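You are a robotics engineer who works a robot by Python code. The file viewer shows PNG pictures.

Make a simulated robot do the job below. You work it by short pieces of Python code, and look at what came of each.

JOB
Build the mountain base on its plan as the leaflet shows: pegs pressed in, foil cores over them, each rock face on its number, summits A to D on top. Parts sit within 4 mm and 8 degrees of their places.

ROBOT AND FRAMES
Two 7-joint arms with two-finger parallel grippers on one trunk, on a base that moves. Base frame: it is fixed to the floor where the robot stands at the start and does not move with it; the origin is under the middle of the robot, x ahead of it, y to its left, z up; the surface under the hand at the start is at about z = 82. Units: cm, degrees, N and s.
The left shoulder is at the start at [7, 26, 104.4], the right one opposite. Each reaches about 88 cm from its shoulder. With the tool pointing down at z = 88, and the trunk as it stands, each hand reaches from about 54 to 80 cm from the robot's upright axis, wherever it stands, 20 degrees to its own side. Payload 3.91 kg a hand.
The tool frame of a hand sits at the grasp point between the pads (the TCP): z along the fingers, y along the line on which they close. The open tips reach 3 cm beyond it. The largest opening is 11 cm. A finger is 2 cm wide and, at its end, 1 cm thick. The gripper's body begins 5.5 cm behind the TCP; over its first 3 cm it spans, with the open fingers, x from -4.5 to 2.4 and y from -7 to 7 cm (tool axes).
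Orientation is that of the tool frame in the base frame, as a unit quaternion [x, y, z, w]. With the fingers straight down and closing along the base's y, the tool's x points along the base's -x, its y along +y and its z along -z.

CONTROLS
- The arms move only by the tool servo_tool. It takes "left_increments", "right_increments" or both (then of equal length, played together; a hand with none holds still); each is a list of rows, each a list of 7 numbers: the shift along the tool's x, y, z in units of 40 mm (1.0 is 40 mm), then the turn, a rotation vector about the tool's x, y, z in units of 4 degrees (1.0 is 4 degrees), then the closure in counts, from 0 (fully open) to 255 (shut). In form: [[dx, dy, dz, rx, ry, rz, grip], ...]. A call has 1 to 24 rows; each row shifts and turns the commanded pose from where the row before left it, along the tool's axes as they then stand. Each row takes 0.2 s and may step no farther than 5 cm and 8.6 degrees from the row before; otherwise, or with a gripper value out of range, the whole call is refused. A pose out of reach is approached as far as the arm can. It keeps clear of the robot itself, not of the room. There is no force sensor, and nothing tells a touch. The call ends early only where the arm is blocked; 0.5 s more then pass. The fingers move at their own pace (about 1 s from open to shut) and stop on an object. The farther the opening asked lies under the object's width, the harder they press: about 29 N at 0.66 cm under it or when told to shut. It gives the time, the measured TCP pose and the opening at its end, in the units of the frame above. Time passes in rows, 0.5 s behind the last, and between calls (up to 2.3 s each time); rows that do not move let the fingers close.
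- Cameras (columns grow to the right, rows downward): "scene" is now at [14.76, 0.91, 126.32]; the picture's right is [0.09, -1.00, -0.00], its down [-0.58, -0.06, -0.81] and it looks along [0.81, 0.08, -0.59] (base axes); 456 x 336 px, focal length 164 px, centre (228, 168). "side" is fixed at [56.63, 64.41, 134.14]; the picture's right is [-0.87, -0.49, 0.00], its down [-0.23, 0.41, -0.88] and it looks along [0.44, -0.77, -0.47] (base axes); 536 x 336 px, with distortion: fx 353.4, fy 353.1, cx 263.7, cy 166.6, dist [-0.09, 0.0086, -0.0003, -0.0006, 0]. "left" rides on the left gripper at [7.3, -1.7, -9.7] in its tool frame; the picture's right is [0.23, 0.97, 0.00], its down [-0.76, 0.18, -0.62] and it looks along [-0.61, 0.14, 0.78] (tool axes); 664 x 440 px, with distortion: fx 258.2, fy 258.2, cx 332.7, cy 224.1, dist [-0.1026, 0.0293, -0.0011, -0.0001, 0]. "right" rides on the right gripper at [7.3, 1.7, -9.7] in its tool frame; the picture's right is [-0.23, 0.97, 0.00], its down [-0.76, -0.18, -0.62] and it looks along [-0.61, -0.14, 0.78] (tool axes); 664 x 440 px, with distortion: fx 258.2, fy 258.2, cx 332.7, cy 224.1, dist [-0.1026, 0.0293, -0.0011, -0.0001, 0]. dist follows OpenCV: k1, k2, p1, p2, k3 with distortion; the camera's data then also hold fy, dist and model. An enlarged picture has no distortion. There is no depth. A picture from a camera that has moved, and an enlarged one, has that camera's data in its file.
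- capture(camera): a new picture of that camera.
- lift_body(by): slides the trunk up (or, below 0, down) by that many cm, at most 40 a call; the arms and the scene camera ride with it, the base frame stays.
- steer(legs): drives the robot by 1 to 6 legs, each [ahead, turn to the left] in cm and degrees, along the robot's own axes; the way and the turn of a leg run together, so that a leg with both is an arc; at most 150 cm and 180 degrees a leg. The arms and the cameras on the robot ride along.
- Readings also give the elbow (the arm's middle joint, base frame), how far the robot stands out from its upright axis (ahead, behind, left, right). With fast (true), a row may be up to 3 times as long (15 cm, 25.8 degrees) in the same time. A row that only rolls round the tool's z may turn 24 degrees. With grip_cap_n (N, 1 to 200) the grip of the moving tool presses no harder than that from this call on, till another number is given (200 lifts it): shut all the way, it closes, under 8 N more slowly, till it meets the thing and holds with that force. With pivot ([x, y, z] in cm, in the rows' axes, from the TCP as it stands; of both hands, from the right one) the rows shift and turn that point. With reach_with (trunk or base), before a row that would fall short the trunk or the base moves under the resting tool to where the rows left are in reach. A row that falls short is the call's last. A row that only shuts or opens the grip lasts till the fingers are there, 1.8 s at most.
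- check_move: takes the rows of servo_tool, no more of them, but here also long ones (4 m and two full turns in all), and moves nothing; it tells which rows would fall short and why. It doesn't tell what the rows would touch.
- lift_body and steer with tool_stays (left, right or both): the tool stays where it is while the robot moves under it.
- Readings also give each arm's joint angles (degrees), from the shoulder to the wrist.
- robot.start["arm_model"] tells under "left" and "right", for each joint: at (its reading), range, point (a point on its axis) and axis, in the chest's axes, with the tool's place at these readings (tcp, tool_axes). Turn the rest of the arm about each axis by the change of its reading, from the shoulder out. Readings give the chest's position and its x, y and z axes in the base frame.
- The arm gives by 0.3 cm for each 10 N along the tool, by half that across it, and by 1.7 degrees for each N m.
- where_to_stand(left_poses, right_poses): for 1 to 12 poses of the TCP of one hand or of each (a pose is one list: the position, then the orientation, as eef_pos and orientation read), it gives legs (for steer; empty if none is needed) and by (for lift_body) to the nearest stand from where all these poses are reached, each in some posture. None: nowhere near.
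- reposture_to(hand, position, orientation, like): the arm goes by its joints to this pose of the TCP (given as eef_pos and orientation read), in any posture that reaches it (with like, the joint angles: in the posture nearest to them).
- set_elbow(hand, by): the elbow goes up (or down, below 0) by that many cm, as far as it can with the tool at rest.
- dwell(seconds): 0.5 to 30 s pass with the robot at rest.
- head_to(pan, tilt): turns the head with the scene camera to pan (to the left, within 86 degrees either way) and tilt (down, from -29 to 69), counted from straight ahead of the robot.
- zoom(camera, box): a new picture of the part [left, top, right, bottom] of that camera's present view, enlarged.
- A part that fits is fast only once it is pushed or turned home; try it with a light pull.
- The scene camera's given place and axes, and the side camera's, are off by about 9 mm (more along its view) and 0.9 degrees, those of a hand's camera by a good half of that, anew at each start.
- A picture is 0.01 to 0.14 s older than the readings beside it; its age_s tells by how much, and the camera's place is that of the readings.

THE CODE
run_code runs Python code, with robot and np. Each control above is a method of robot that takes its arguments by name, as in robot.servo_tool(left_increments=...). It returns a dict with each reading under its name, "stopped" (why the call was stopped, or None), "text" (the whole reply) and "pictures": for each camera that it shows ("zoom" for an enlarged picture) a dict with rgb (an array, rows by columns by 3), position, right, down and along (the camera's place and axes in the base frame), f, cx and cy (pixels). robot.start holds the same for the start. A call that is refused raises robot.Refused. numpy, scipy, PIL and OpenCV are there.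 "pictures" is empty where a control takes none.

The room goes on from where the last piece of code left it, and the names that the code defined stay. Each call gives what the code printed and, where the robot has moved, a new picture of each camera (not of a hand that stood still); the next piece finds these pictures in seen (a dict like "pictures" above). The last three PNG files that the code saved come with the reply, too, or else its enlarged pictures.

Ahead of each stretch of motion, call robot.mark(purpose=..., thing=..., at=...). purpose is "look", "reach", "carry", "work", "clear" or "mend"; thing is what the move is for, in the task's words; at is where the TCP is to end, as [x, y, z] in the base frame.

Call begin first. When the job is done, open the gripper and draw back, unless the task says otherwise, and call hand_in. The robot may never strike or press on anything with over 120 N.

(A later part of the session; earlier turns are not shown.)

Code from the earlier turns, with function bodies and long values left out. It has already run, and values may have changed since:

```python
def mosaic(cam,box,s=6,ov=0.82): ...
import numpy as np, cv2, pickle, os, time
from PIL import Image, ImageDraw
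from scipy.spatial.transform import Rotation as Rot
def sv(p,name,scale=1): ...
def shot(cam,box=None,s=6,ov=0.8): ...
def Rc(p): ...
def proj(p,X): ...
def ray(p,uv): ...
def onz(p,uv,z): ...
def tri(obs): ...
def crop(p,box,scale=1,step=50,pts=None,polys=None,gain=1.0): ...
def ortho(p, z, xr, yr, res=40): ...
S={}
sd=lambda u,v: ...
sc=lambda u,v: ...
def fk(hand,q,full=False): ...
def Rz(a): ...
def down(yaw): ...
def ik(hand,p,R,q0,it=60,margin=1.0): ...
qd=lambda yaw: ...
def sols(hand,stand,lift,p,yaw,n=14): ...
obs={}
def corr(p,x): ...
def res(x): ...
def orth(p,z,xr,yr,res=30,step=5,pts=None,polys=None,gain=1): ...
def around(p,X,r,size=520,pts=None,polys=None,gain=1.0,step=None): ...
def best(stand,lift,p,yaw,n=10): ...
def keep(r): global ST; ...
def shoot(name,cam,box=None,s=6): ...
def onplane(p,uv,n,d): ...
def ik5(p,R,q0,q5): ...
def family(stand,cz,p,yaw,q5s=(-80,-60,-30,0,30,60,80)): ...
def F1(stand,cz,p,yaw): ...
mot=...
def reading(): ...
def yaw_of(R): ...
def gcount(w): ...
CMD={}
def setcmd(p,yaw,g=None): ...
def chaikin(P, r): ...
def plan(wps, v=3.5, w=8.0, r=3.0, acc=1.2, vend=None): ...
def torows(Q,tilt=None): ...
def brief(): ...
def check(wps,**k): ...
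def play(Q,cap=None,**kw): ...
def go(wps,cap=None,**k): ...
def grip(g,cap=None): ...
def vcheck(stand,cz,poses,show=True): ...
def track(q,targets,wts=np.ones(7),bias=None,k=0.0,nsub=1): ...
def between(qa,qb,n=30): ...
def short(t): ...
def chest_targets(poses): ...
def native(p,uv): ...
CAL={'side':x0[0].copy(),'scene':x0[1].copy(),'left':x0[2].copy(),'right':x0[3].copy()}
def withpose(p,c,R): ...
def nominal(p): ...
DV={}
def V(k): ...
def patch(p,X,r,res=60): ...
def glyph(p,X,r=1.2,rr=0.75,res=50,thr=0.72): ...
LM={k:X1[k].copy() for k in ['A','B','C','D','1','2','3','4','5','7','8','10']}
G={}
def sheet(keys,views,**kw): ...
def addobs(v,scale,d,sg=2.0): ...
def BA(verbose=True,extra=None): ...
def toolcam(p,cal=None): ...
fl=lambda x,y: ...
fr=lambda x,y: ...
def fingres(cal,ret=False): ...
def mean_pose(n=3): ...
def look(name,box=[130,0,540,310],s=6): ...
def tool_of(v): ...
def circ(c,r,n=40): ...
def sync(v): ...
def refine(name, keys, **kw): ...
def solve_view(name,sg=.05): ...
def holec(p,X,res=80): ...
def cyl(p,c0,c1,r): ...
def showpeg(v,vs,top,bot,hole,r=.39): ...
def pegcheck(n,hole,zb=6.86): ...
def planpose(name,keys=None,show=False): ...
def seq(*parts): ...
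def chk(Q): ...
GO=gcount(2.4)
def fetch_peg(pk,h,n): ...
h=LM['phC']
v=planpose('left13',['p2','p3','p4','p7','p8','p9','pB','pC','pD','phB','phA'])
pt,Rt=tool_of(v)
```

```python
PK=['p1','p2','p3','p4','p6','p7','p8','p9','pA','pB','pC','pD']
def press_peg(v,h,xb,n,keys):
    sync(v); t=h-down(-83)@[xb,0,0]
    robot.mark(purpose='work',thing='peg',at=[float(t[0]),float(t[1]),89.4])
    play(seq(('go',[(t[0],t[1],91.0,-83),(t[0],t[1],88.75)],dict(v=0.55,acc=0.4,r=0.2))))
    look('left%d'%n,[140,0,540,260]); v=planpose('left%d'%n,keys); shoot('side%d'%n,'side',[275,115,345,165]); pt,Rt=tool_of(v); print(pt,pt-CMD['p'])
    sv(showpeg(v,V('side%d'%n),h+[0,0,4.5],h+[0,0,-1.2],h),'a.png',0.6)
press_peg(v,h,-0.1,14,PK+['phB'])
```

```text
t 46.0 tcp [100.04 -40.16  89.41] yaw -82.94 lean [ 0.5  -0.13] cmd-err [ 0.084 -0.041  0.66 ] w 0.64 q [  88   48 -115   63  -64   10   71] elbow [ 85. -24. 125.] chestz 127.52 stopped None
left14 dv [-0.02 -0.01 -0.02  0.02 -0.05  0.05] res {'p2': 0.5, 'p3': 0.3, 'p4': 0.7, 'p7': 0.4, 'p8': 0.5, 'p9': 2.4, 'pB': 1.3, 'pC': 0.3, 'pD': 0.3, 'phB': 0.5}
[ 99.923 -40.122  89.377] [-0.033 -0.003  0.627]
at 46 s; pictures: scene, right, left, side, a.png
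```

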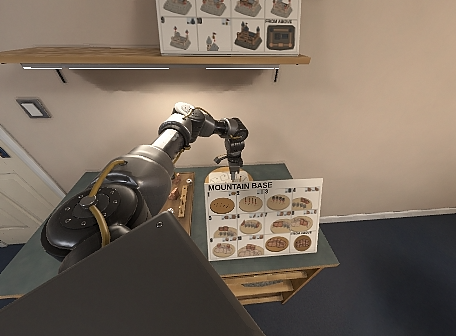

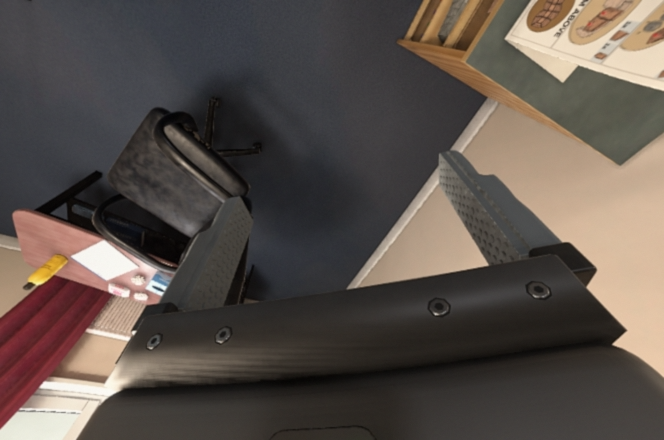

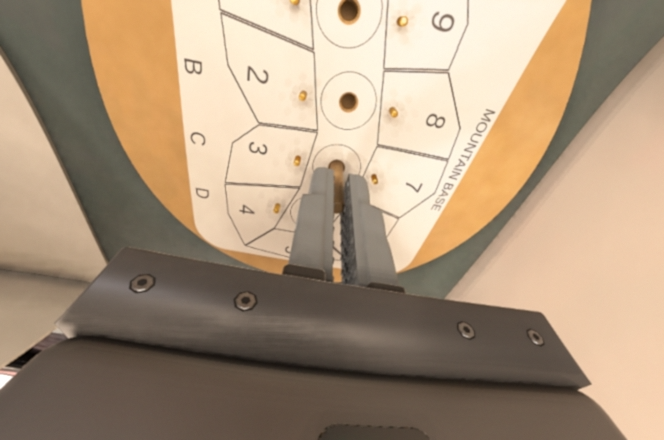

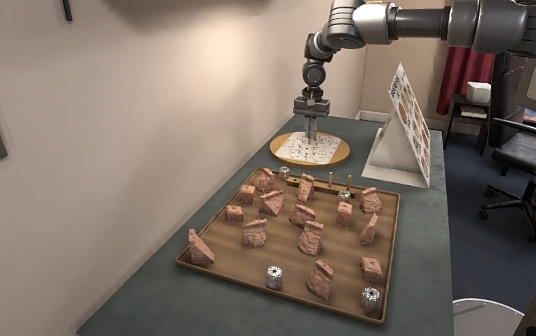

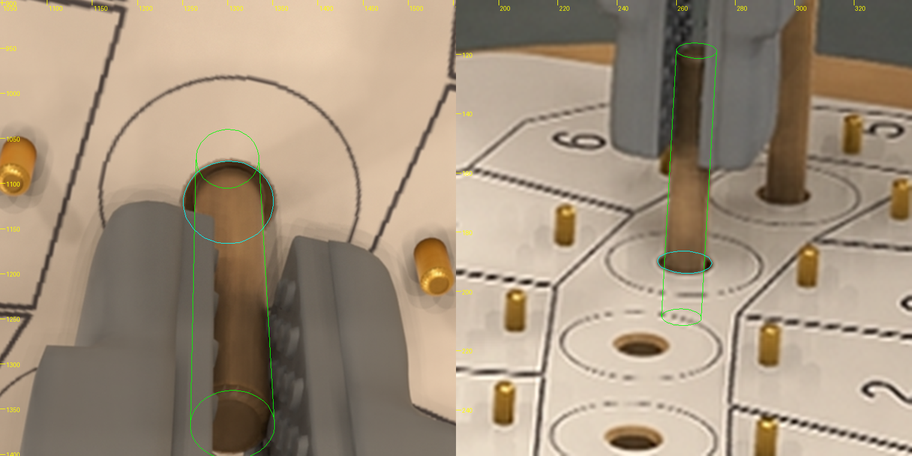

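```python
def release_peg():
    p=CMD['p']; robot.mark(purpose='clear',thing='peg',at=[float(p[0]),float(p[1]),93.2])
    play(seq(('go',[(p[0],p[1],89.4)]),('grip',GO),('go',[(p[0],p[1],93.2)],dict(v=2.5))))
release_peg(); look('left15',[100,0,560,300])
h=LM['phB']; fetch_peg(LM['peg3'],h,16)
v=planpose('left16',PK+['phA']); pt,Rt=tool_of(v); print(pt,pt-CMD['p'])
sv(showpeg(v,V('side16'),pt+Rt@[0,0,1.15],pt+Rt@[0,0,6.8],h),'a.png',0.8)
```

```text
t 47.6 tcp [ 99.95 -40.37  92.96] yaw -82.94 lean [-0.19  0.48] cmd-err [-0.006 -0.251 -0.24 ] w 2.43 q [  93   48 -118   66  -68   12   72] elbow [ 85. -24. 128.] chestz 127.48 stopped None
14 rows ok
t 51.1 tcp [ 83.55 -16.38  89.47] yaw -82.78 lean [-0.02  0.32] cmd-err [-0.002  0.001 -0.03 ] w 0.65 q [  89   92 -116  115  -66  -11   73] elbow [ 75.   3. 126.] chestz 127.47 stopped None
12 rows ok
t 54.0 tcp [ 99.36 -36.43  91.64] yaw -82.78 lean [-0.11  0.4 ] cmd-err [ 0.179 -0.133 -0.06 ] w 0.65 q [  92   54 -117   72  -67    9   72] elbow [ 85. -20. 127.] chestz 127.48 stopped None
left16 dv [ 0.04 -0.04 -0.06  0.03 -0.03  0.08] res {'p1': 0.9, 'p2': 0.4, 'p3': 0.3, 'p4': 0.4, 'p7': 0.6, 'p8': 0.2, 'p9': 1.6, 'pA': 1.3, 'pB': 0.5, 'pC': 0.5, 'pD': 0.6, 'phA': 1.8}
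[ 99.303 -36.296  91.635] [ 0.121  0.001 -0.065]
at 54 s; pictures: scene, right, left, side, a.png
```

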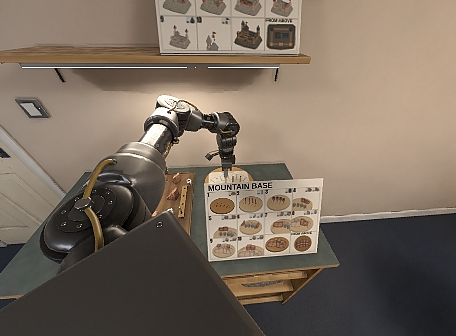

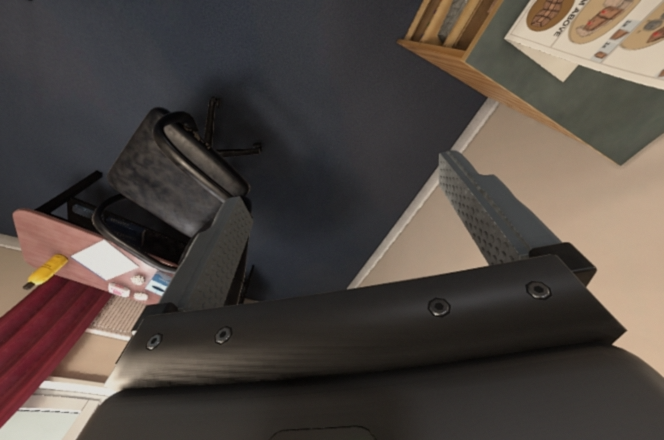

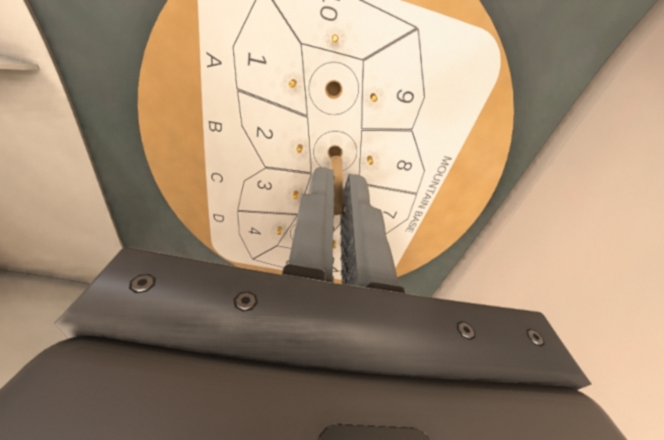

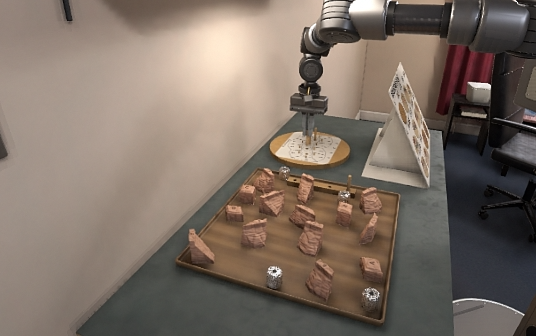

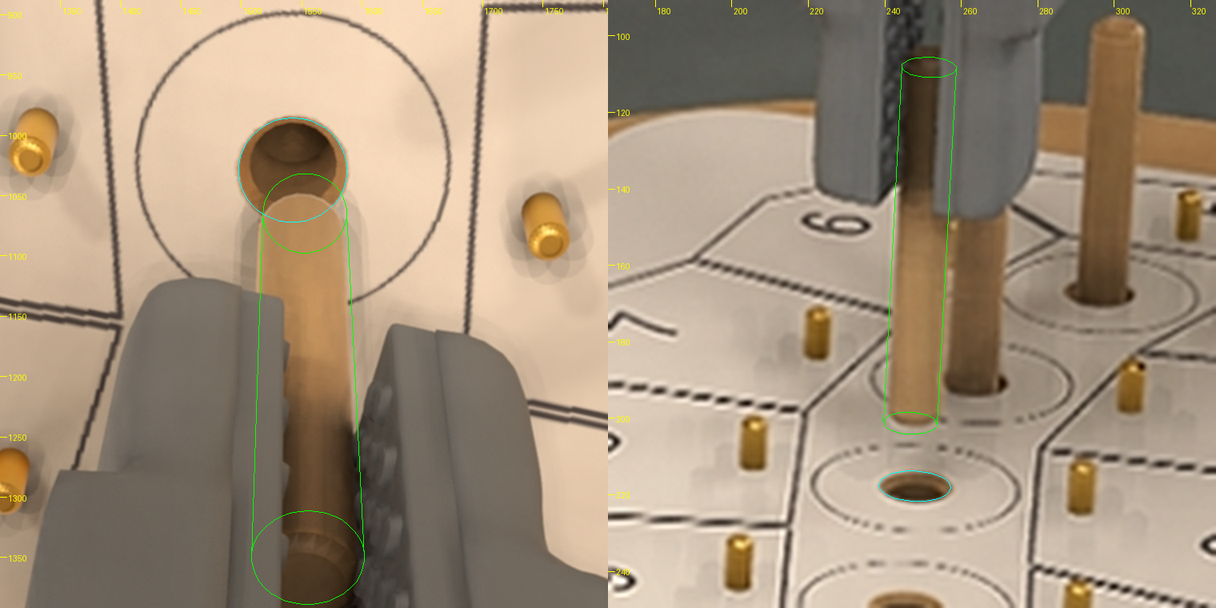

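```python
press_peg(v,h,-0.16,17,PK+['phA'])
```

```text
t 55.7 tcp [ 99.09 -36.28  89.22] yaw -82.78 lean [ 0.1  -0.24] cmd-err [-0.072 -0.142  0.47 ] w 0.65 q [  88   54 -116   70  -64    8   71] elbow [ 85. -20. 125.] chestz 127.46 stopped None
left17 dv [ 0.02  0.04 -0.02  0.01 -0.02  0.04] res {'p1': 0.6, 'p2': 0.1, 'p3': 0.2, 'p4': 0.7, 'p7': 0.5, 'p8': 0.4, 'p9': 1.5, 'pA': 1.5, 'pB': 0.4, 'pC': 0.6, 'pD': 0.3, 'phA': 1.8}
[ 99.126 -36.146  89.277] [-0.035 -0.007  0.527]
at 56 s; pictures: scene, left, side, a.png
```

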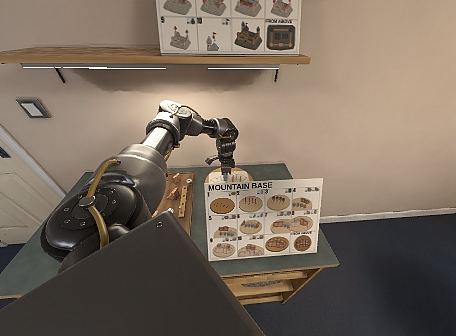

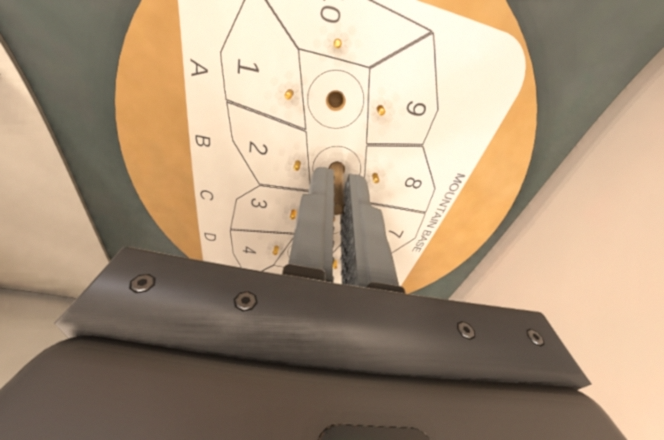

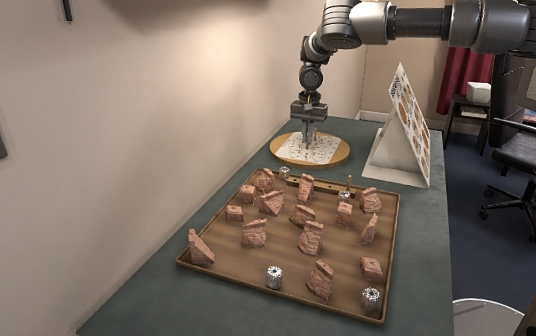

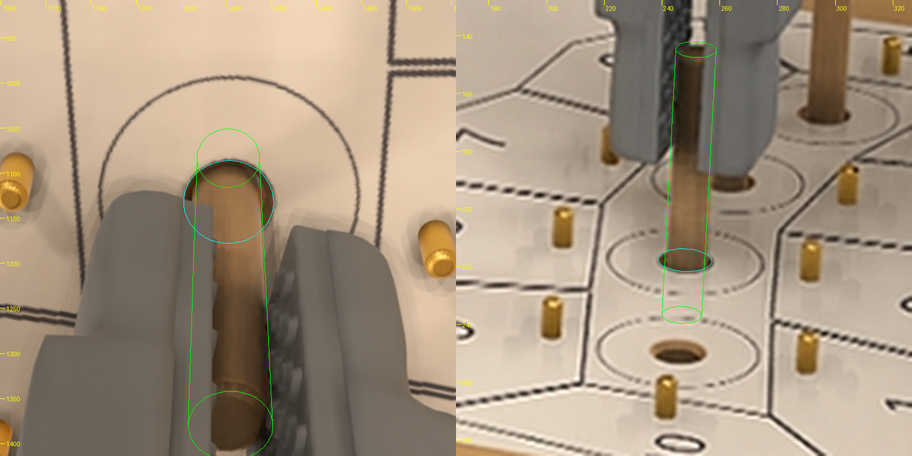

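```python
release_peg(); look('left18',[100,0,560,300])
h=LM['phA']; fetch_peg(LM['peg4'],h,19)
v=planpose('left19',PK); pt,Rt=tool_of(v); print(pt,pt-CMD['p'])
sv(showpeg(v,V('side19'),pt+Rt@[0,0,1.15],pt+Rt@[0,0,6.8],h),'a.png',0.8)
```

```text
t 57.6 tcp [ 99.   -36.07  92.97] yaw -82.78 lean [ 0.1  -0.24] cmd-err [-0.162  0.068 -0.23 ] w 2.46 q [  93   56 -115   74  -69    8   72] elbow [ 85. -19. 128.] chestz 127.42 stopped None
14 rows ok
t 61.1 tcp [ 78.46 -17.26  89.21] yaw -82.78 lean [ 0.17 -0.15] cmd-err [-0.09  -0.132 -0.29 ] w 0.68 q [  88   93 -118  126  -65  -17   81] elbow [ 75.   3. 126.] chestz 127.34 stopped None
11 rows ok
t 63.8 tcp [ 97.34 -32.46  91.52] yaw -82.78 lean [ 0.09 -0.08] cmd-err [-0.308  0.023 -0.18 ] w 0.68 q [  91   62 -114   80  -68    4   72] elbow [ 84. -15. 127.] chestz 127.81 stopped None
left19 dv [ 0.04  0.03 -0.06 -0.01  0.01  0.03] res {'p1': 0.4, 'p2': 0.2, 'p3': 0.5, 'p4': 0.9, 'p7': 22.9, 'p8': 1.2, 'p9': 1.5, 'pA': 1.4, 'pB': 0.5, 'pC': 0.5, 'pD': 0.5}
[ 97.415 -32.472  91.596] [-0.232  0.011 -0.104]
at 64 s; pictures: scene, left, side, a.png
```

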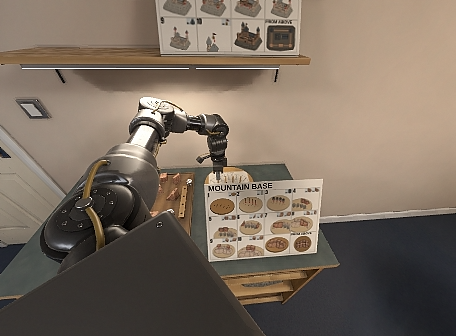

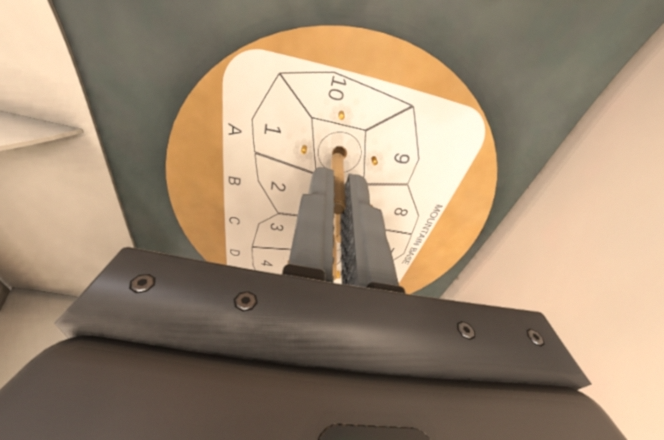

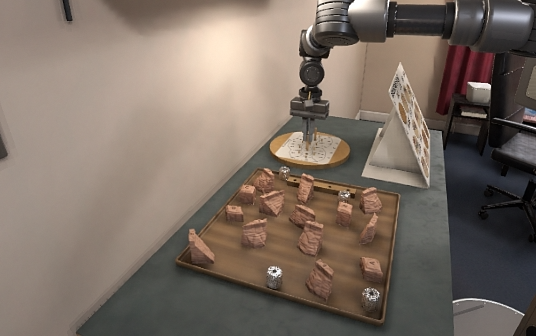

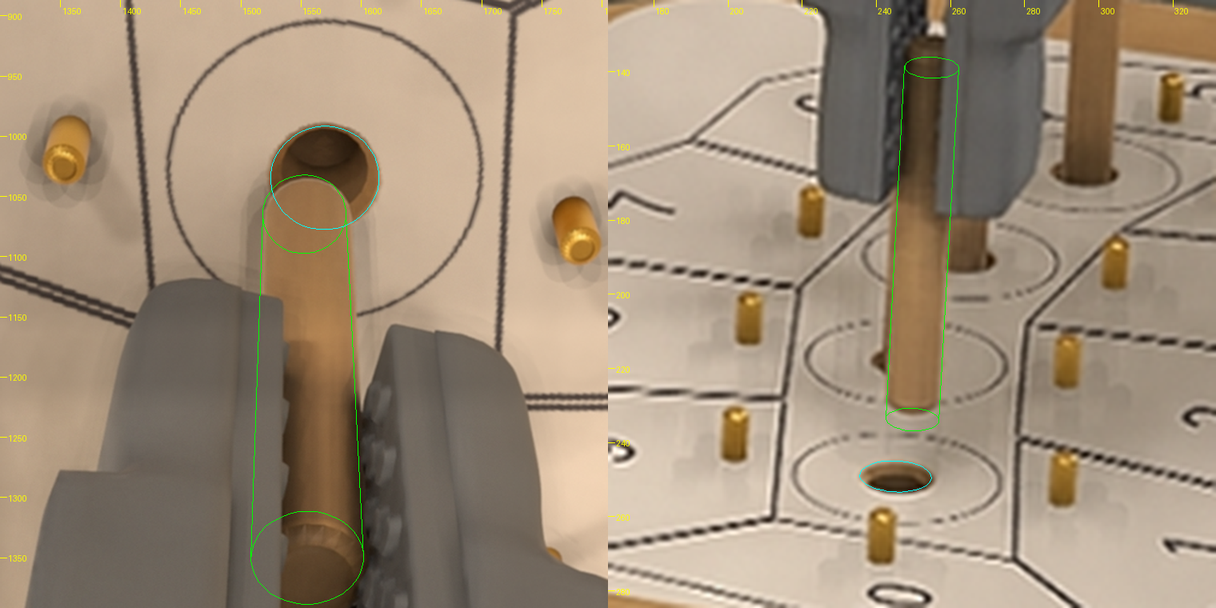

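```python
G.pop(('p7','left19'))
INT={'p':CMD['p'].copy(),'R':CMD['R'].copy()}; ERR=[]
def play(Q,cap=None,loaded=False,**kw):
    n=len(Q); parts=int(np.ceil(n/24))
    for idx in np.array_split(np.arange(n),parts):
        rows=torows(Q[idx]); k=dict(kw)
        if cap is not None: k['grip_cap_n']=cap
        r=keep(robot.servo_tool(left_increments=rows,**k)); q=Q[idx[-1]]; setcmd(q[:3],q[3],q[4])
        for w in rows:
            INT['p']=INT['p']+INT['R']@np.array(w[:3])*4; INT['R']=INT['R']@Rot.from_rotvec(np.array(w[3:6])*4,degrees=True).as_matrix()
        p,R=reading()
        if not loaded: ERR.append(np.r_[p-INT['p'],Rot.from_matrix(R@INT['R'].T).as_rotvec(degrees=True)])
        extra=[l for l in r['text'].split('\n') if l.split(':')[0] not in robot.start and 'joints allow' not in l]
        if extra: print(extra)
        brief()
        if r['stopped'] or np.linalg.norm(p-CMD['p'])>0.9:
            print('!! short or stopped'); raise RuntimeError('move fell short')
    return r
def rebase(n=6):
    e=np.mean(ERR[-n:],0); R=Rot.from_rotvec(e[3:],degrees=True).as_matrix()@INT['R']
    y=yaw_of(R); y+=360*round((CMD['yaw']-y)/360); setcmd(INT['p']+e[:3],y); CMD['R']=R
ERR+= [np.array([-.16,.07,-.23,0,0,0]),np.array([-.09,-.13,-.29,0,0,0]),np.array([-.3,.02,-.18,0,0,0])]
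sync(v); t=h-down(-83)@[0.08,0,0]
robot.mark(purpose='work',thing='peg',at=[float(t[0]),float(t[1]),89.1])
play(seq(('go',[(t[0],t[1],90.7,-83),(t[0],t[1],88.42)],dict(v=0.55,acc=0.4,r=0.2))),loaded=True)
look('left20',[140,0,540,260]); v=planpose('left20',['p1','p2','p3','p8','p9','pA','pB','pC']); shoot('side20','side',[275,115,345,165]); pt,Rt=tool_of(v); print(pt,pt-CMD['p'])
sv(showpeg(v,V('side20'),h+[0,0,4.5],h+[0,0,-1.2],h),'a.png',0.6)
```

```text
t 65.6 tcp [ 97.68 -32.67  88.94] yaw -82.71 lean [0.4  0.11] cmd-err [ 0.023 -0.108  0.52 ] w 0.68 q [  90   60 -117   78  -63    5   72] elbow [ 85. -16. 126.] chestz 127.43 stopped None
left20 dv [-0.02 -0.02 -0.09  0.01 -0.02  0.03] res {'p1': 0.5, 'p2': 0.3, 'p3': 0.4, 'p8': 0.1, 'p9': 1.6, 'pA': 1.0, 'pB': 0.4, 'pC': 0.6}
[ 97.649 -32.602  89.032] [-0.009 -0.04   0.612]
at 66 s; pictures: scene, left, side, a.png
```

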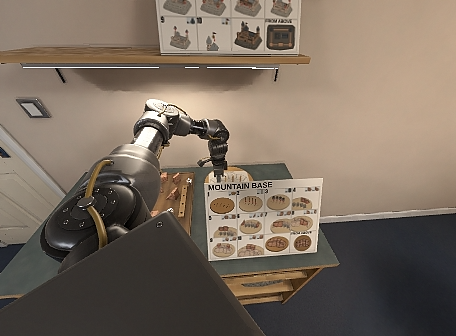

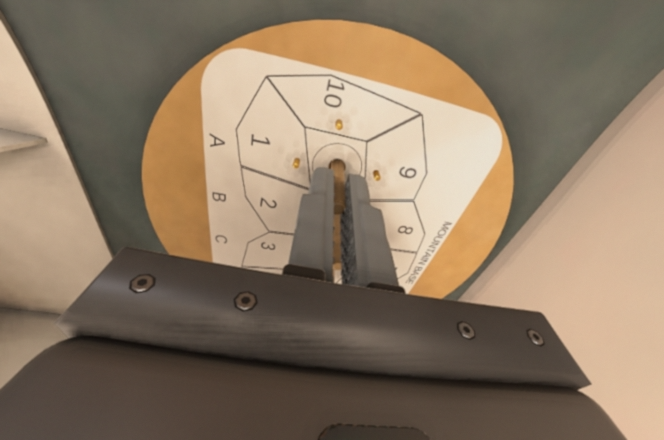

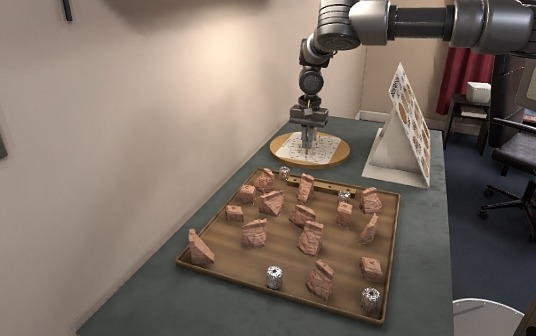

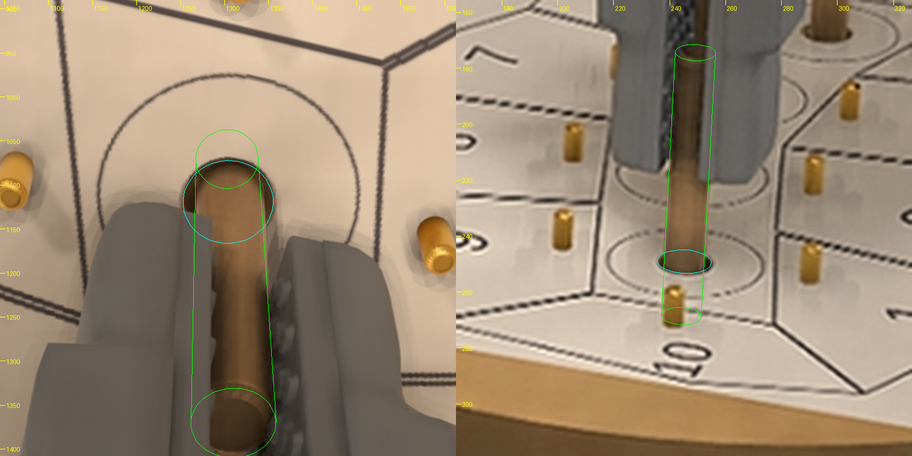

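```python
p=CMD['p']; robot.mark(purpose='clear',thing='peg',at=[float(p[0]),float(p[1]),93.2])
GC=gcount(4.6)
play(seq(('go',[(p[0],p[1],89.05)]),('grip',GO),('go',[(p[0],p[1],93.2,None,GC)],dict(v=2.5))))
look('left21',[100,0,560,300]); shoot('side21','side',[265,115,355,190])
for n in ['left9','left15','left18','left21']: planpose(n,PK)
for key in list(G):
    k,vn=key
    if k[0]=='p' and np.linalg.norm(proj(V(vn),LM[k])[0]-G[key])>6: print('drop',key); G.pop(key)
for n,ks in [('left13g',['3','2']),('left16g',['3','B','6']),('left19g',['B','6','3'])]: refine(n,ks)
sv(crop(S['side21'],[0,0,600,480],1.5),'a.png')
```

```text
t 67.3 tcp [ 97.71 -32.72  93.18] yaw -83.19 lean [ 0.1  -0.24] cmd-err [ 0.053 -0.158 -0.02 ] w 4.66 q [  95   62 -116   81  -69    6   72] elbow [ 84. -15. 128.] chestz 127.37 stopped None
left9 dv [ 0.09  0.07  0.01 -0.02  0.02  0.01] res {'p4': 0.4, 'p6': 0.7}
left15 dv [ 0.04 -0.03  0.01  0.01 -0.01  0.03] res {'p2': 0.5, 'p3': 0.4, 'p4': 0.0, 'p7': 0.5, 'p8': 0.5, 'p9': 1.7, 'pB': 0.7, 'pC': 0.5, 'pD': 0.3}
left18 dv [ 0.04  0.05 -0.06 -0.   -0.01  0.03] res {'p1': 0.6, 'p2': 0.4, 'p3': 0.1, 'p4': 0.4, 'p6': 8.5, 'p7': 16.7, 'p8': 1.2, 'p9': 2.7, 'pA': 1.3, 'pB': 0.7, 'pC': 0.2, 'pD': 0.5}
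left21 dv [0.08 0.   0.   0.   0.01 0.04] res {'p1': 0.9, 'p6': 0.5, 'p9': 2.1, 'pA': 0.8, 'pB': 0.2, 'pC': 0.5}
drop ('p6', 'left18')
drop ('p7', 'left18')
left13g dv [ 0.07 -0.04 -0.02  0.01  0.01  0.  ] res {'3': 0.4}
left16g dv [ 0.21 -0.1  -0.15  0.02  0.07 -1.05] res {'3': 6.3, '6': 2.7}
left19g dv [ 0.06  0.03  0.04 -0.01  0.01  0.  ] res {'6': 0.3}
at 67 s; pictures: scene, right, left, side, a.png
```

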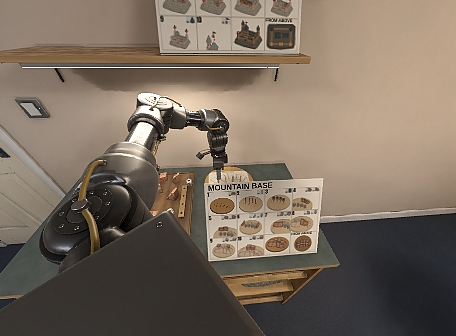

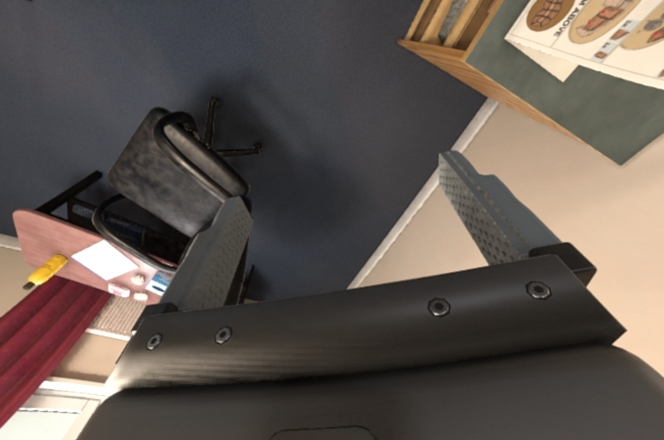

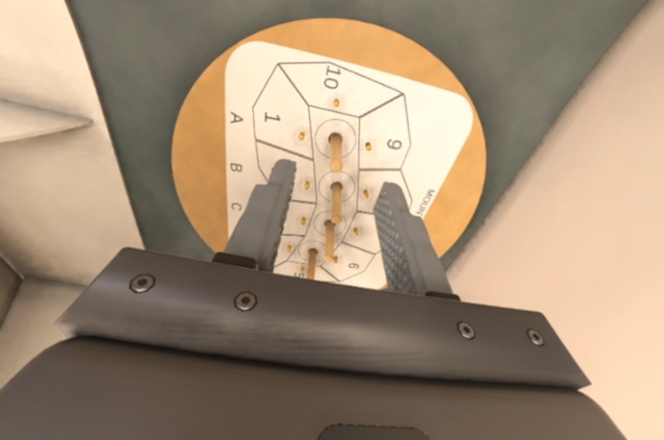

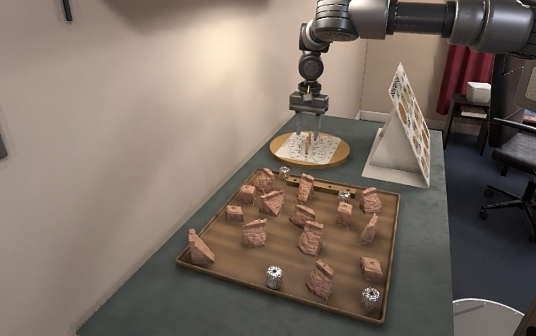

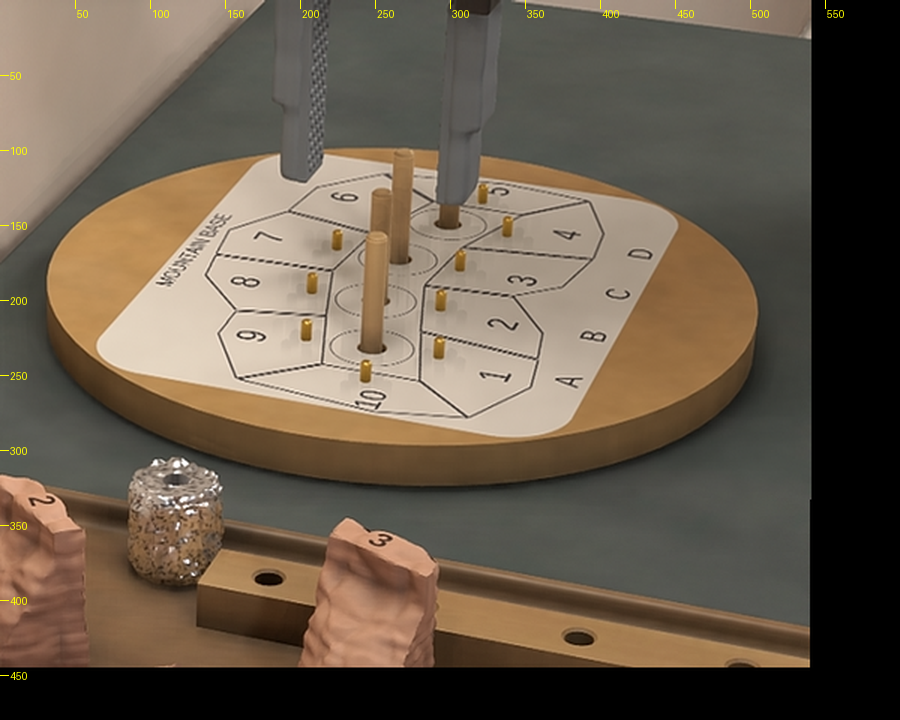

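```python
G.pop(('3','left16g'),None); G.pop(('6','left16g'),None); DV.pop('left16g')
t0=time.time(); s=BA(1,fingres); print(time.time()-t0); print(fingres(CAL['left'],True)[0]); print({k:LM[k] for k in LM if k[:2]=='ph'}, LM['tFL'])
print({k:DV[k].round(2) for k in DV if k.startswith('left')})
ZP=LM['phB'][2]
sv(np.vstack([np.hstack([orth(V(k),ZP,(89,109),(-50,-26),32,2) for k in ks]) for ks in (['left12','left16'],['left19','left21'])]),'a.png')
```

```text
side [-0.379 -0.582  1.135  0.017 -0.574  0.281] +- [0.1  0.11 0.11 0.04 0.05 0.06]
scene [-0.252  0.001 -0.506 -1.134  0.85  -0.399] +- [0.1  0.14 0.11 0.08 0.07 0.05]
left [-0.169  0.006  0.311  0.043 -0.377 -0.439] +- [0.01 0.05 0.1  0.04 0.04 0.04]
right [-0.34  -0.305  0.11  -0.259  0.015  0.518] +- [0.08 0.11 0.1  0.09 0.07 0.06]
left0 9 rms 1.26 worst peg4 3.6 dv [ 0.05  0.03  0.03 -0.    0.04 -0.01]
24.400341510772705
[0.978 0.079 2.979]
{'phA': array([ 97.602, -32.508,  83.793]), 'phB': array([ 99.14 , -36.335,  83.793]), 'phC': array([ 99.929, -40.255,  83.793]), 'phD': array([ 99.55 , -44.307,  83.793])} [45.595 39.792 81.877]
{'left0': array([ 0.05,  0.03,  0.03, -0.  ,  0.04, -0.01]), 'left1': array([ 0.01, -0.02,  0.01, -0.  ,  0.01,  0.01]), 'left2': array([ 0.06,  0.04,  0.02, -0.02,  0.05, -0.01]), 'left3': array([-0.  , -0.05, -0.02,  0.01,  0.01, -0.01]), 'left4': array([-0.06, -0.  ,  0.03,  0.  , -0.05, -0.01]), 'left4b': array([-0.06, -0.01,  0.05, -0.  , -0.03, -0.01]), 'left5': array([-0.1 , -0.  , -0.02,  0.01, -0.02, -0.01]), 'left6': array([-0.01, -0.03, -0.11,  0.01, -0.01, -0.01]), 'left7': array([-0.06,  0.04, -0.  , -0.01, -0.01, -0.01]), 'left8': array([ 0.01,  0.02,  0.03, -0.01,  0.03, -0.03]), 'left10': array([ 0.01, -0.03,  0.01,  0.  ,  0.  ,  0.01]), 'left11': array([ 0.03, -0.01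,  0.04,  0.  ,  0.01, -0.01]), 'left12': array([ 0.13,  0.04, -0.05, -0.01,  0.01,  0.05]), 'left13': array([ 0.01, -0.12, -0.03,  0.03, -0.01,  0.03]), 'left14': array([-0.08, -0.01,  0.01,  0.01, -0.02,  0.  ]), 'left16': array([-0.01, -0.05, -0.02,  0.01, -0.03,  0.03]), 'left17': array([-0.03,  0.04,  0.01, -0.01, -0.  , -0.01]), 'left19': array([ 0.  ,  0.03, -0.04, -0.  ,  0.02, -0.04]), 'left20': array([-0.06, -0.02, -0.05,  0.01, -0.02,  0.  ]), 'left9': array([ 0.05,  0.07,  0.04, -0.02,  0.01,  0.  ]), 'left15': array([-0.01, -0.04,  0.04, -0.  ,  0.  , -0.03]), 'left18': array([-0.01,  0.06, -0.03, -0.01, -0.01,  0.01]), 'left21': array([ 0.04,  0.01,  0.04, -0.  ,  0.  ,  0.03]), 'left13g': array([ 0.04, -0.04, -0.02,  0.01,  0.01,  0.  ]), 'left19g': array([ 0.02,  0.02,  0.02, -0.01,  0.01,  0.  ])}
at 67 s; pictures: a.png
```

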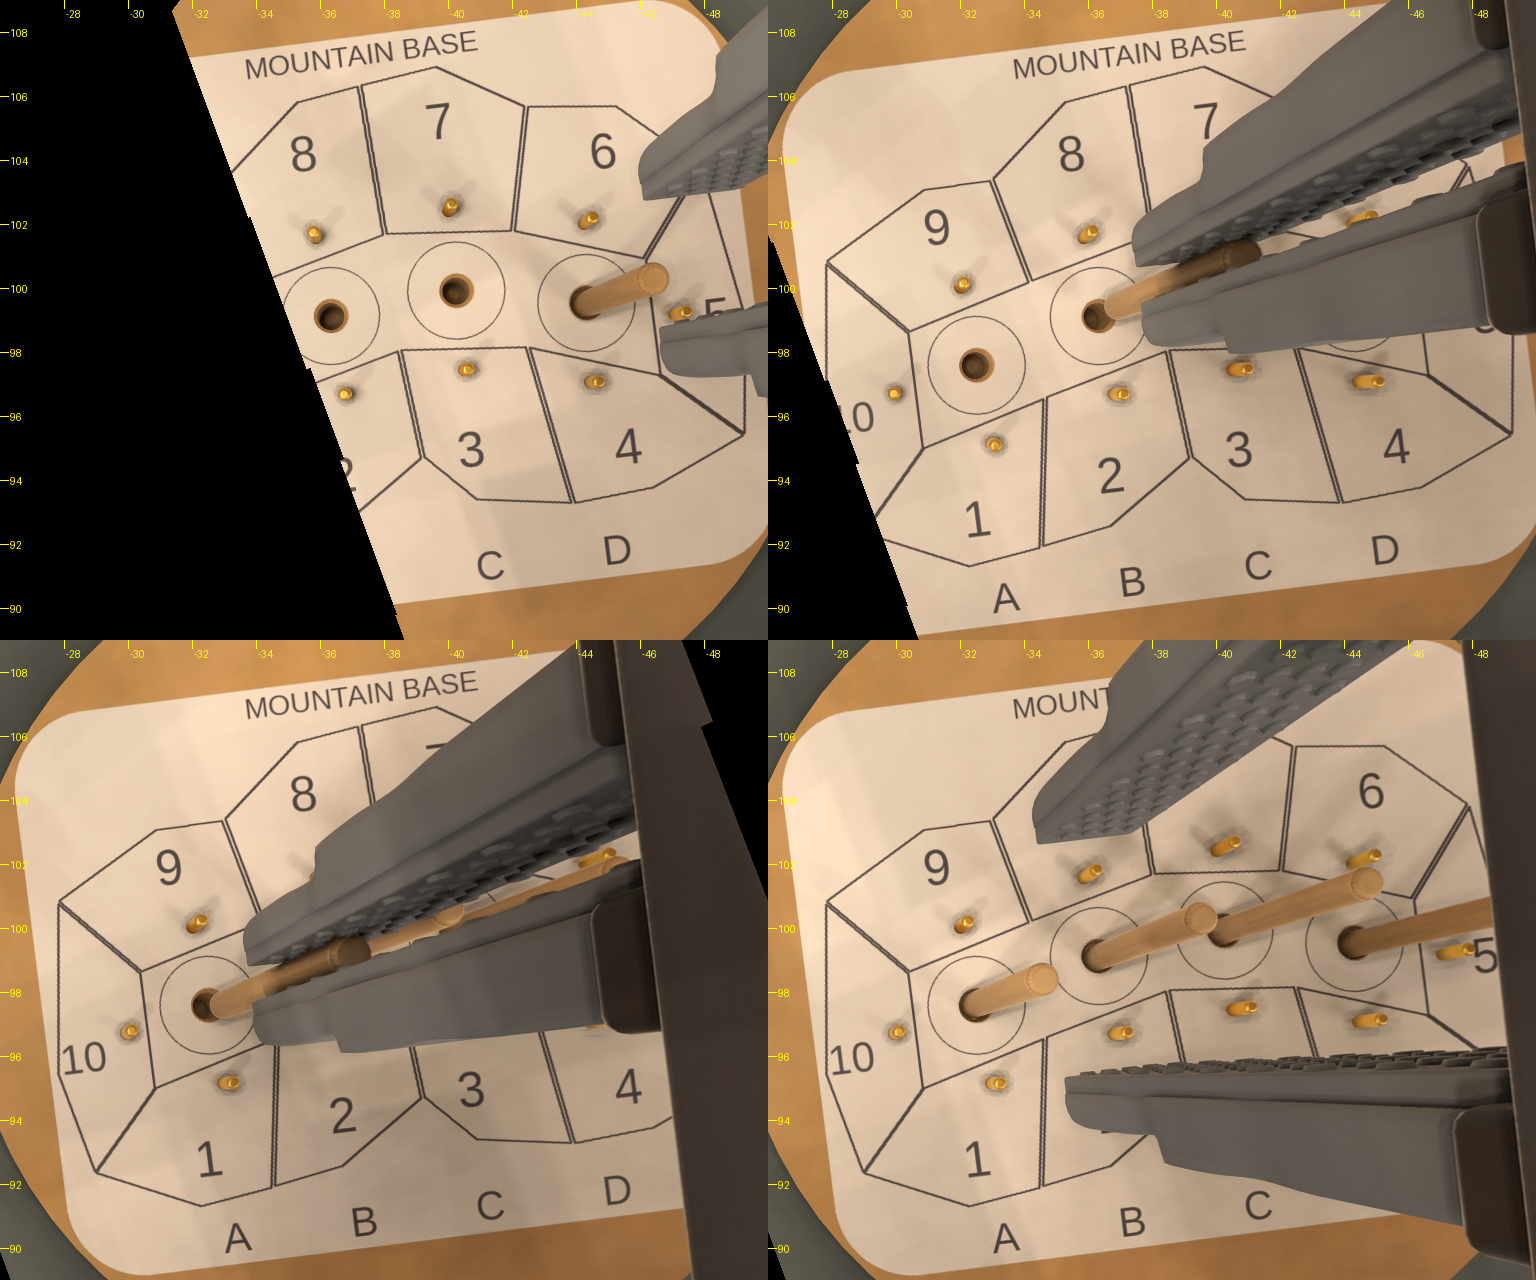

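```python
XR,YR,RES=(88,110),(-52,-25),60
pv=['left8','left10','left12','left13','left14','left15','left16','left17','left18','left19','left20','left21']
st=[]
for k in pv:
    im=ortho(V(k),ZP,XR,YR,RES).astype(np.float32); g=im[...,0]
    bg=cv2.morphologyEx(g,cv2.MORPH_CLOSE,cv2.getStructuringElement(cv2.MORPH_ELLIPSE,(23,23))); bg=cv2.GaussianBlur(bg,(0,0),2)
    bl=cv2.morphologyEx(im[...,2],cv2.MORPH_CLOSE,cv2.getStructuringElement(cv2.MORPH_ELLIPSE,(23,23)))
    paper=(bg>150)&(bl/np.maximum(bg,1)>0.64)&(bl/np.maximum(bg,1)<0.9)
    paper=cv2.erode(paper.astype(np.uint8),np.ones((9,9)))>0
    st.append(np.where(paper,g/np.maximum(bg,1),np.nan))
REF=np.nanmedian(np.array(st),0); PAPER=~np.isnan(REF); REF=np.nan_to_num(REF,nan=1.0).astype(np.float32)
pp=lambda u,v:(109-v/32,-26-u/32)
POLY={'9':[(140,330),(260,282),(222,181),(156,190),(59,262)],'8':[(263,280),(383,234),(358,87),(297,102),(226,179)],'7':[(387,233),(512,230),(524,106),(436,67),(361,86)],
'6':[(515,231),(643,258),(699,163),(616,106),(528,106)],'5':[(646,260),(660,374),(744,432),(743,308),(701,166)],'4':[(659,376),(530,348),(575,502),(654,487),(743,435)],
'3':[(527,347),(402,350),(424,457),(477,499),(571,502)],'2':[(398,351),(279,397),(275,546),(343,526),(421,458)],'1':[(275,398),(156,449),(97,533),(201,566),(271,548)],'10':[(154,447),(140,333),(59,265),(58,435),(95,530)]}
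POLY={k:np.array([pp(*q) for q in v]) for k,v in POLY.items()}
from scipy.ndimage import map_coordinates
def refs(P): return map_coordinates(REF,[(XR[1]-P[...,0])*RES,(YR[1]-P[...,1])*RES],order=1)
def fitpoly(P):
    c=P.mean(0); lines=[]
    for i in range(len(P)):
        a,b=P[i],P[(i+1)%len(P)]; d=(b-a)/np.linalg.norm(b-a); n=np.array([-d[1],d[0]]); n*=np.sign(n@(a-c))
        ts=np.linspace(.12,.88,30); off=np.arange(-.2,.2,.005); o=[]
        for t in ts:
            pr=np.mean([refs(a+(b-a)*t+d*e+off[:,None]*n) for e in np.linspace(-.08,.08,7)],0)
            dk=1-pr; th=dk.max()*.5; j=np.argmax(dk>th); o.append(off[j]+0.034 if dk.max()>.15 else np.nan)   # inner flank plus half a line
        o=np.array(o); ok=~np.isnan(o); co=np.polyfit(ts[ok],o[ok],1)
        for _ in range(2):
            ok&=np.abs(o-np.polyval(co,ts))<0.02; co=np.polyfit(ts[ok],o[ok],1)
        lines.append((a+n*co[1],b+n*(co[0]+co[1])))
    out=[]
    for i in range(len(P)):
        (a,b),(c2,d2)=lines[i-1],lines[i]; t=np.linalg.solve(np.array([b-a,c2-d2]).T,c2-a); out.append(a+(b-a)*t[0])
    return np.array(out)
for k in POLY: POLY[k]=fitpoly(fitpoly(POLY[k]))
PIN0={'9':(195,286),'8':(315,234),'7':(449,209),'6':(586,221),'5':(672,313),'4':(590,381),'3':(465,370),'2':(346,394),'1':(226,443),'10':(127,394)}
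PIN={}
for k,q in PIN0.items():
    X=np.r_[pp(*q),ZP+.42]; ob=[]
    for vn in pv+['side0']:
        v=V(vn); u=proj(v,X)[0]; r=int(0.75*v['f']/((X-v['position'])@v['along'])); hh,ww=v['rgb'].shape[:2]
        if not(r<u[0]<ww-r and r<u[1]<hh-r): continue
        a,b=int(u[0])-r,int(u[1])-r; im=v['rgb'][b:b+2*r,a:a+2*r].astype(float)
        if np.mean(im[...,0]>140)<.8 or np.mean(im[...,2]/np.maximum(im[...,0],1)>.9)>.03 and vn!='side0' or im.sum(2).min()<5: continue
        m=(im[...,2]/np.maximum(im[...,0],1)<.5).astype(np.uint8); m=cv2.morphologyEx(m,cv2.MORPH_CLOSE,np.ones((5,5)))
        n,lab,stt,cen=cv2.connectedComponentsWithStats(m)
        if n<2: continue
        i=1+np.argmin(np.linalg.norm(cen[1:]-r,axis=1)+1000*(stt[1:,4]<.1*r*r)); 
        if stt[i,4]<.1*r*r or stt[i,4]>.75*r*r: continue
        ob.append((v,cen[i]+[a,b]))
    X,e=tri(ob)
    while e.max()>.035 and len(ob)>3: ob.pop(int(e.argmax())); X,e=tri(ob)
    PIN[k]=X[:2]; P=POLY[k]; d=(P[1]-P[0])/np.linalg.norm(P[1]-P[0])
    print(k,X,len(ob),e.max().round(3),'inner len %.2f, pin along %.2f, off %.2f'%(np.linalg.norm(P[1]-P[0]),(X[:2]-P[0])@d,np.cross(d,X[:2]-P[0])))
im=Image.fromarray(np.repeat((np.clip(REF,0,1)*255).astype(np.uint8)[...,None],3,2)); d=ImageDraw.Draw(im)
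for k,P in POLY.items():
    d.line([((YR[1]-q[1])*RES,(XR[1]-q[0])*RES) for q in np.vstack([P,P[:1]])],fill=(255,0,0)); d.line([((YR[1]-q[1])*RES,(XR[1]-q[0])*RES) for q in circ(np.r_[PIN[k],0],.2)],fill=(0,0,255))
sv(np.array(im),'a.png')
```

```text
9 [100.033 -32.002  84.161] 10 0.024 inner len 4.01, pin along 1.99, off 0.67
8 [101.589 -35.854  84.146] 11 0.018 inner len 3.98, pin along 1.99, off 0.68
7 [102.433 -40.007  84.138] 8 0.01 inner len 3.88, pin along 1.95, off 0.68
6 [102.024 -44.244  84.144] 6 0.008 inner len 4.09, pin along 2.07, off 0.68
5 [ 169.286 -233.272    0.   ] 1 0.0 inner len 3.58, pin along -44.48, off 194.18
4 [ 97.08  -44.438  84.141] 8 0.007 inner len 4.10, pin along 2.02, off 0.66
3 [ 97.455 -40.505  84.143] 8 0.003 inner len 3.88, pin along 1.92, off 0.67
2 [ 96.698 -36.789  84.169] 9 0.019 inner len 3.98, pin along 2.00, off 0.67
1 [ 95.161 -32.969  84.165] 7 0.012 inner len 4.01, pin along 2.02, off 0.66
10 [ 96.724 -29.932  84.158] 7 0.007 inner len 3.62, pin along 1.82, off 0.67
at 67 s; pictures: a.png
```

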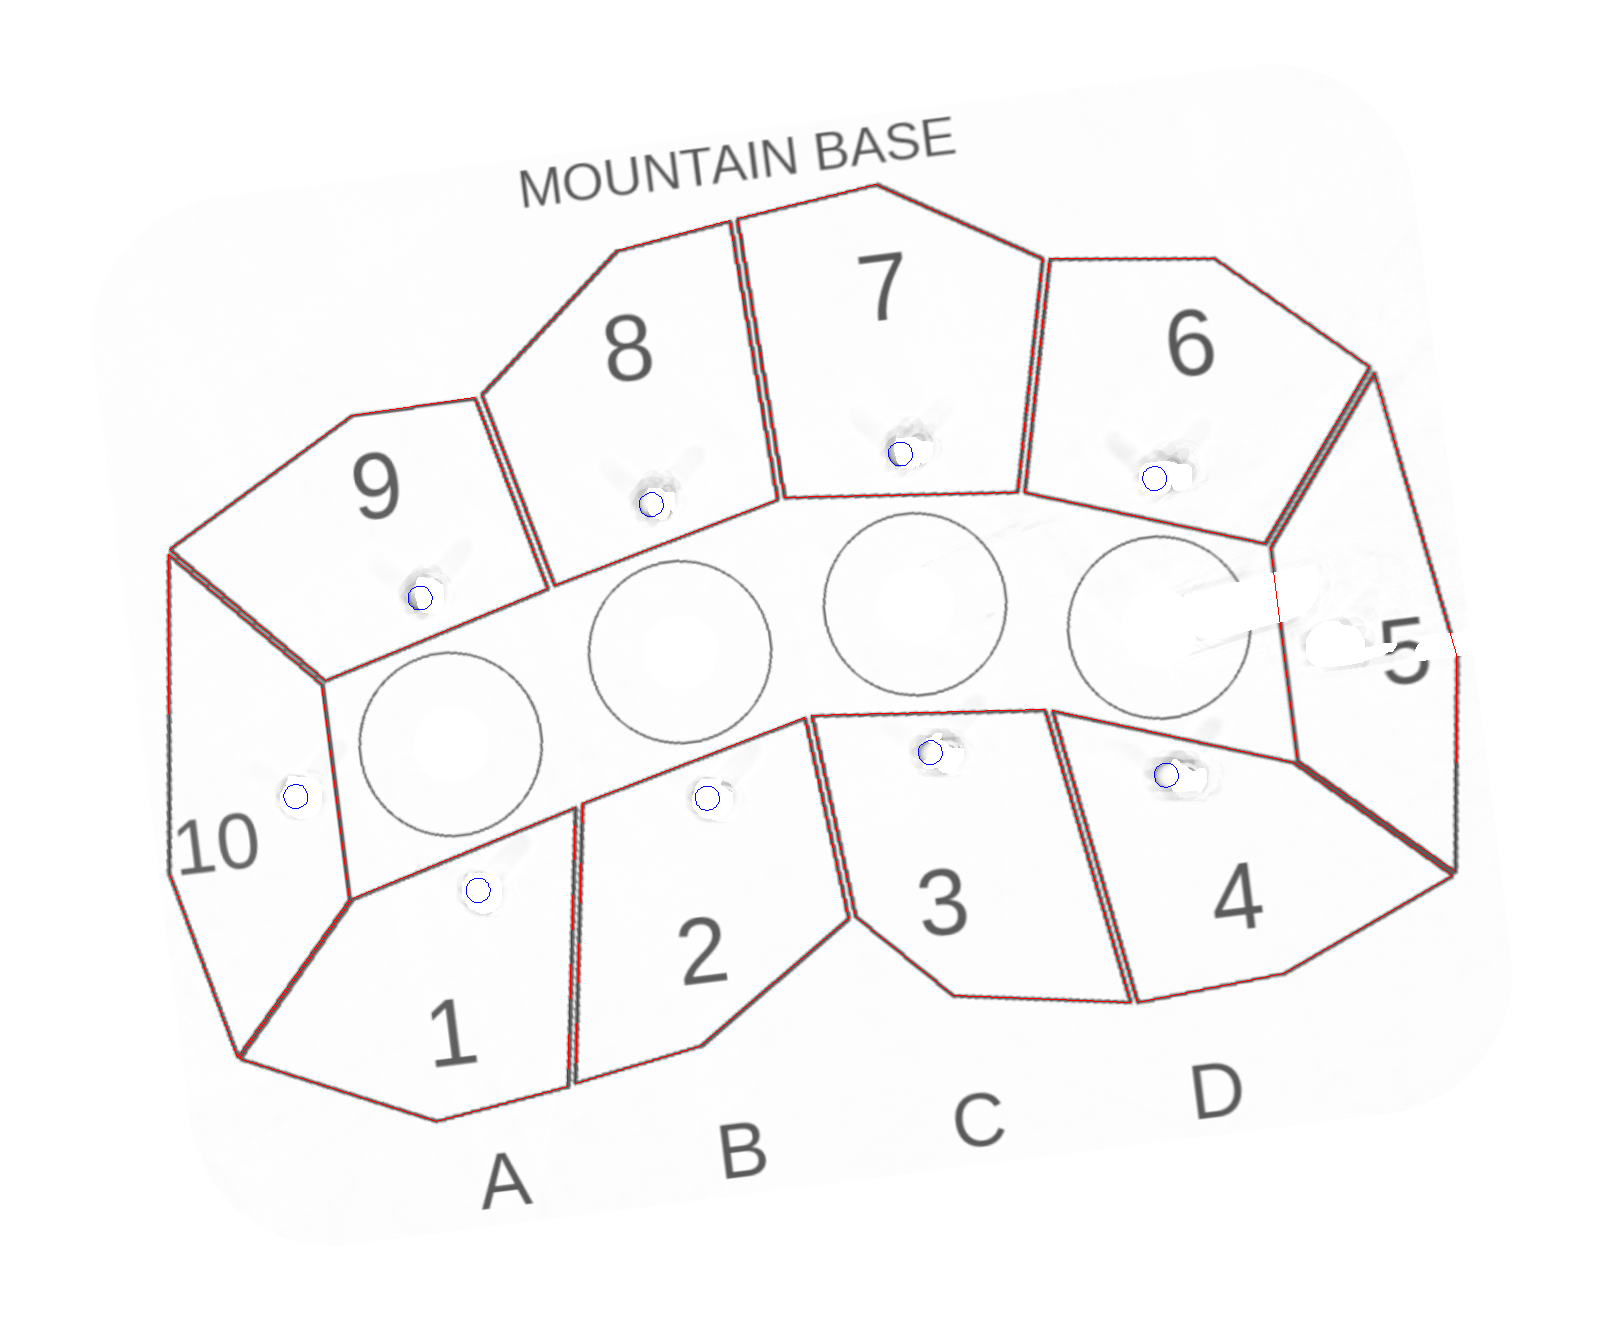

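```python
P=POLY['5']; d=(P[1]-P[0])/np.linalg.norm(P[1]-P[0]); PIN['5']=(P[0]+P[1])/2+0.67*np.array([-d[1],d[0]]); print(PIN['5'])
CO={'c4':[('left5',(790/.36,461/.36)),('right1',(872/.5,649/.5)),('side0',obs['c4']['side0'])],
'c3':[('left4',(673/.45,513/.45)),('left1',(562/.5,530/.5)),('left0',obs['c3']['left0']),('side0',obs['c3']['side0'])],
'c2':[('left3',(1033/.45,527/.45)),('left2',(996/.45,627/.45)),('left1',(1012/.5,652/.5)),('side0',obs['c2']['side0'])],
'c1':[('left2',(759/.45,420/.45)),('left3',(617/.45,47/.45)),('left0',obs['c1']['left0']),('left1',(1008/.5,415/.5)),('side0',obs['c1']['side0'])]}
CP={}; rows=[]
ZT=82.2
for k,o in CO.items():
    X,e=tri([(V(a),b) for a,b in o]); CP[k]=X; print(k,X,e)
    row=[]
    for a in (o[0][0],'side0'):
        v=V(a); row.append(around(v,X+[0,0,-1.5],3,400,polys=[(q,(0,255,0)) for q in cyl(v,X,np.r_[X[:2],ZT],1.5)]+[proj(v,circ(X,.52))]))
    rows.append(np.vstack(row))
sv(np.hstack(rows),'a.png')
```

```text
[ 99.181 -47.069]
c4 [ 97.584 -16.673  85.819] [0.007 0.023 0.018]
c3 [ 78.175 -12.334  85.674] [0.046 0.038 0.113 0.105]
c2 [80.707 20.34  85.794] [0.037 0.046 0.051 0.069]
c1 [63.168 16.923 85.694] [0.039 0.029 0.095 0.111 0.087]
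at 67 s; pictures: a.png
```

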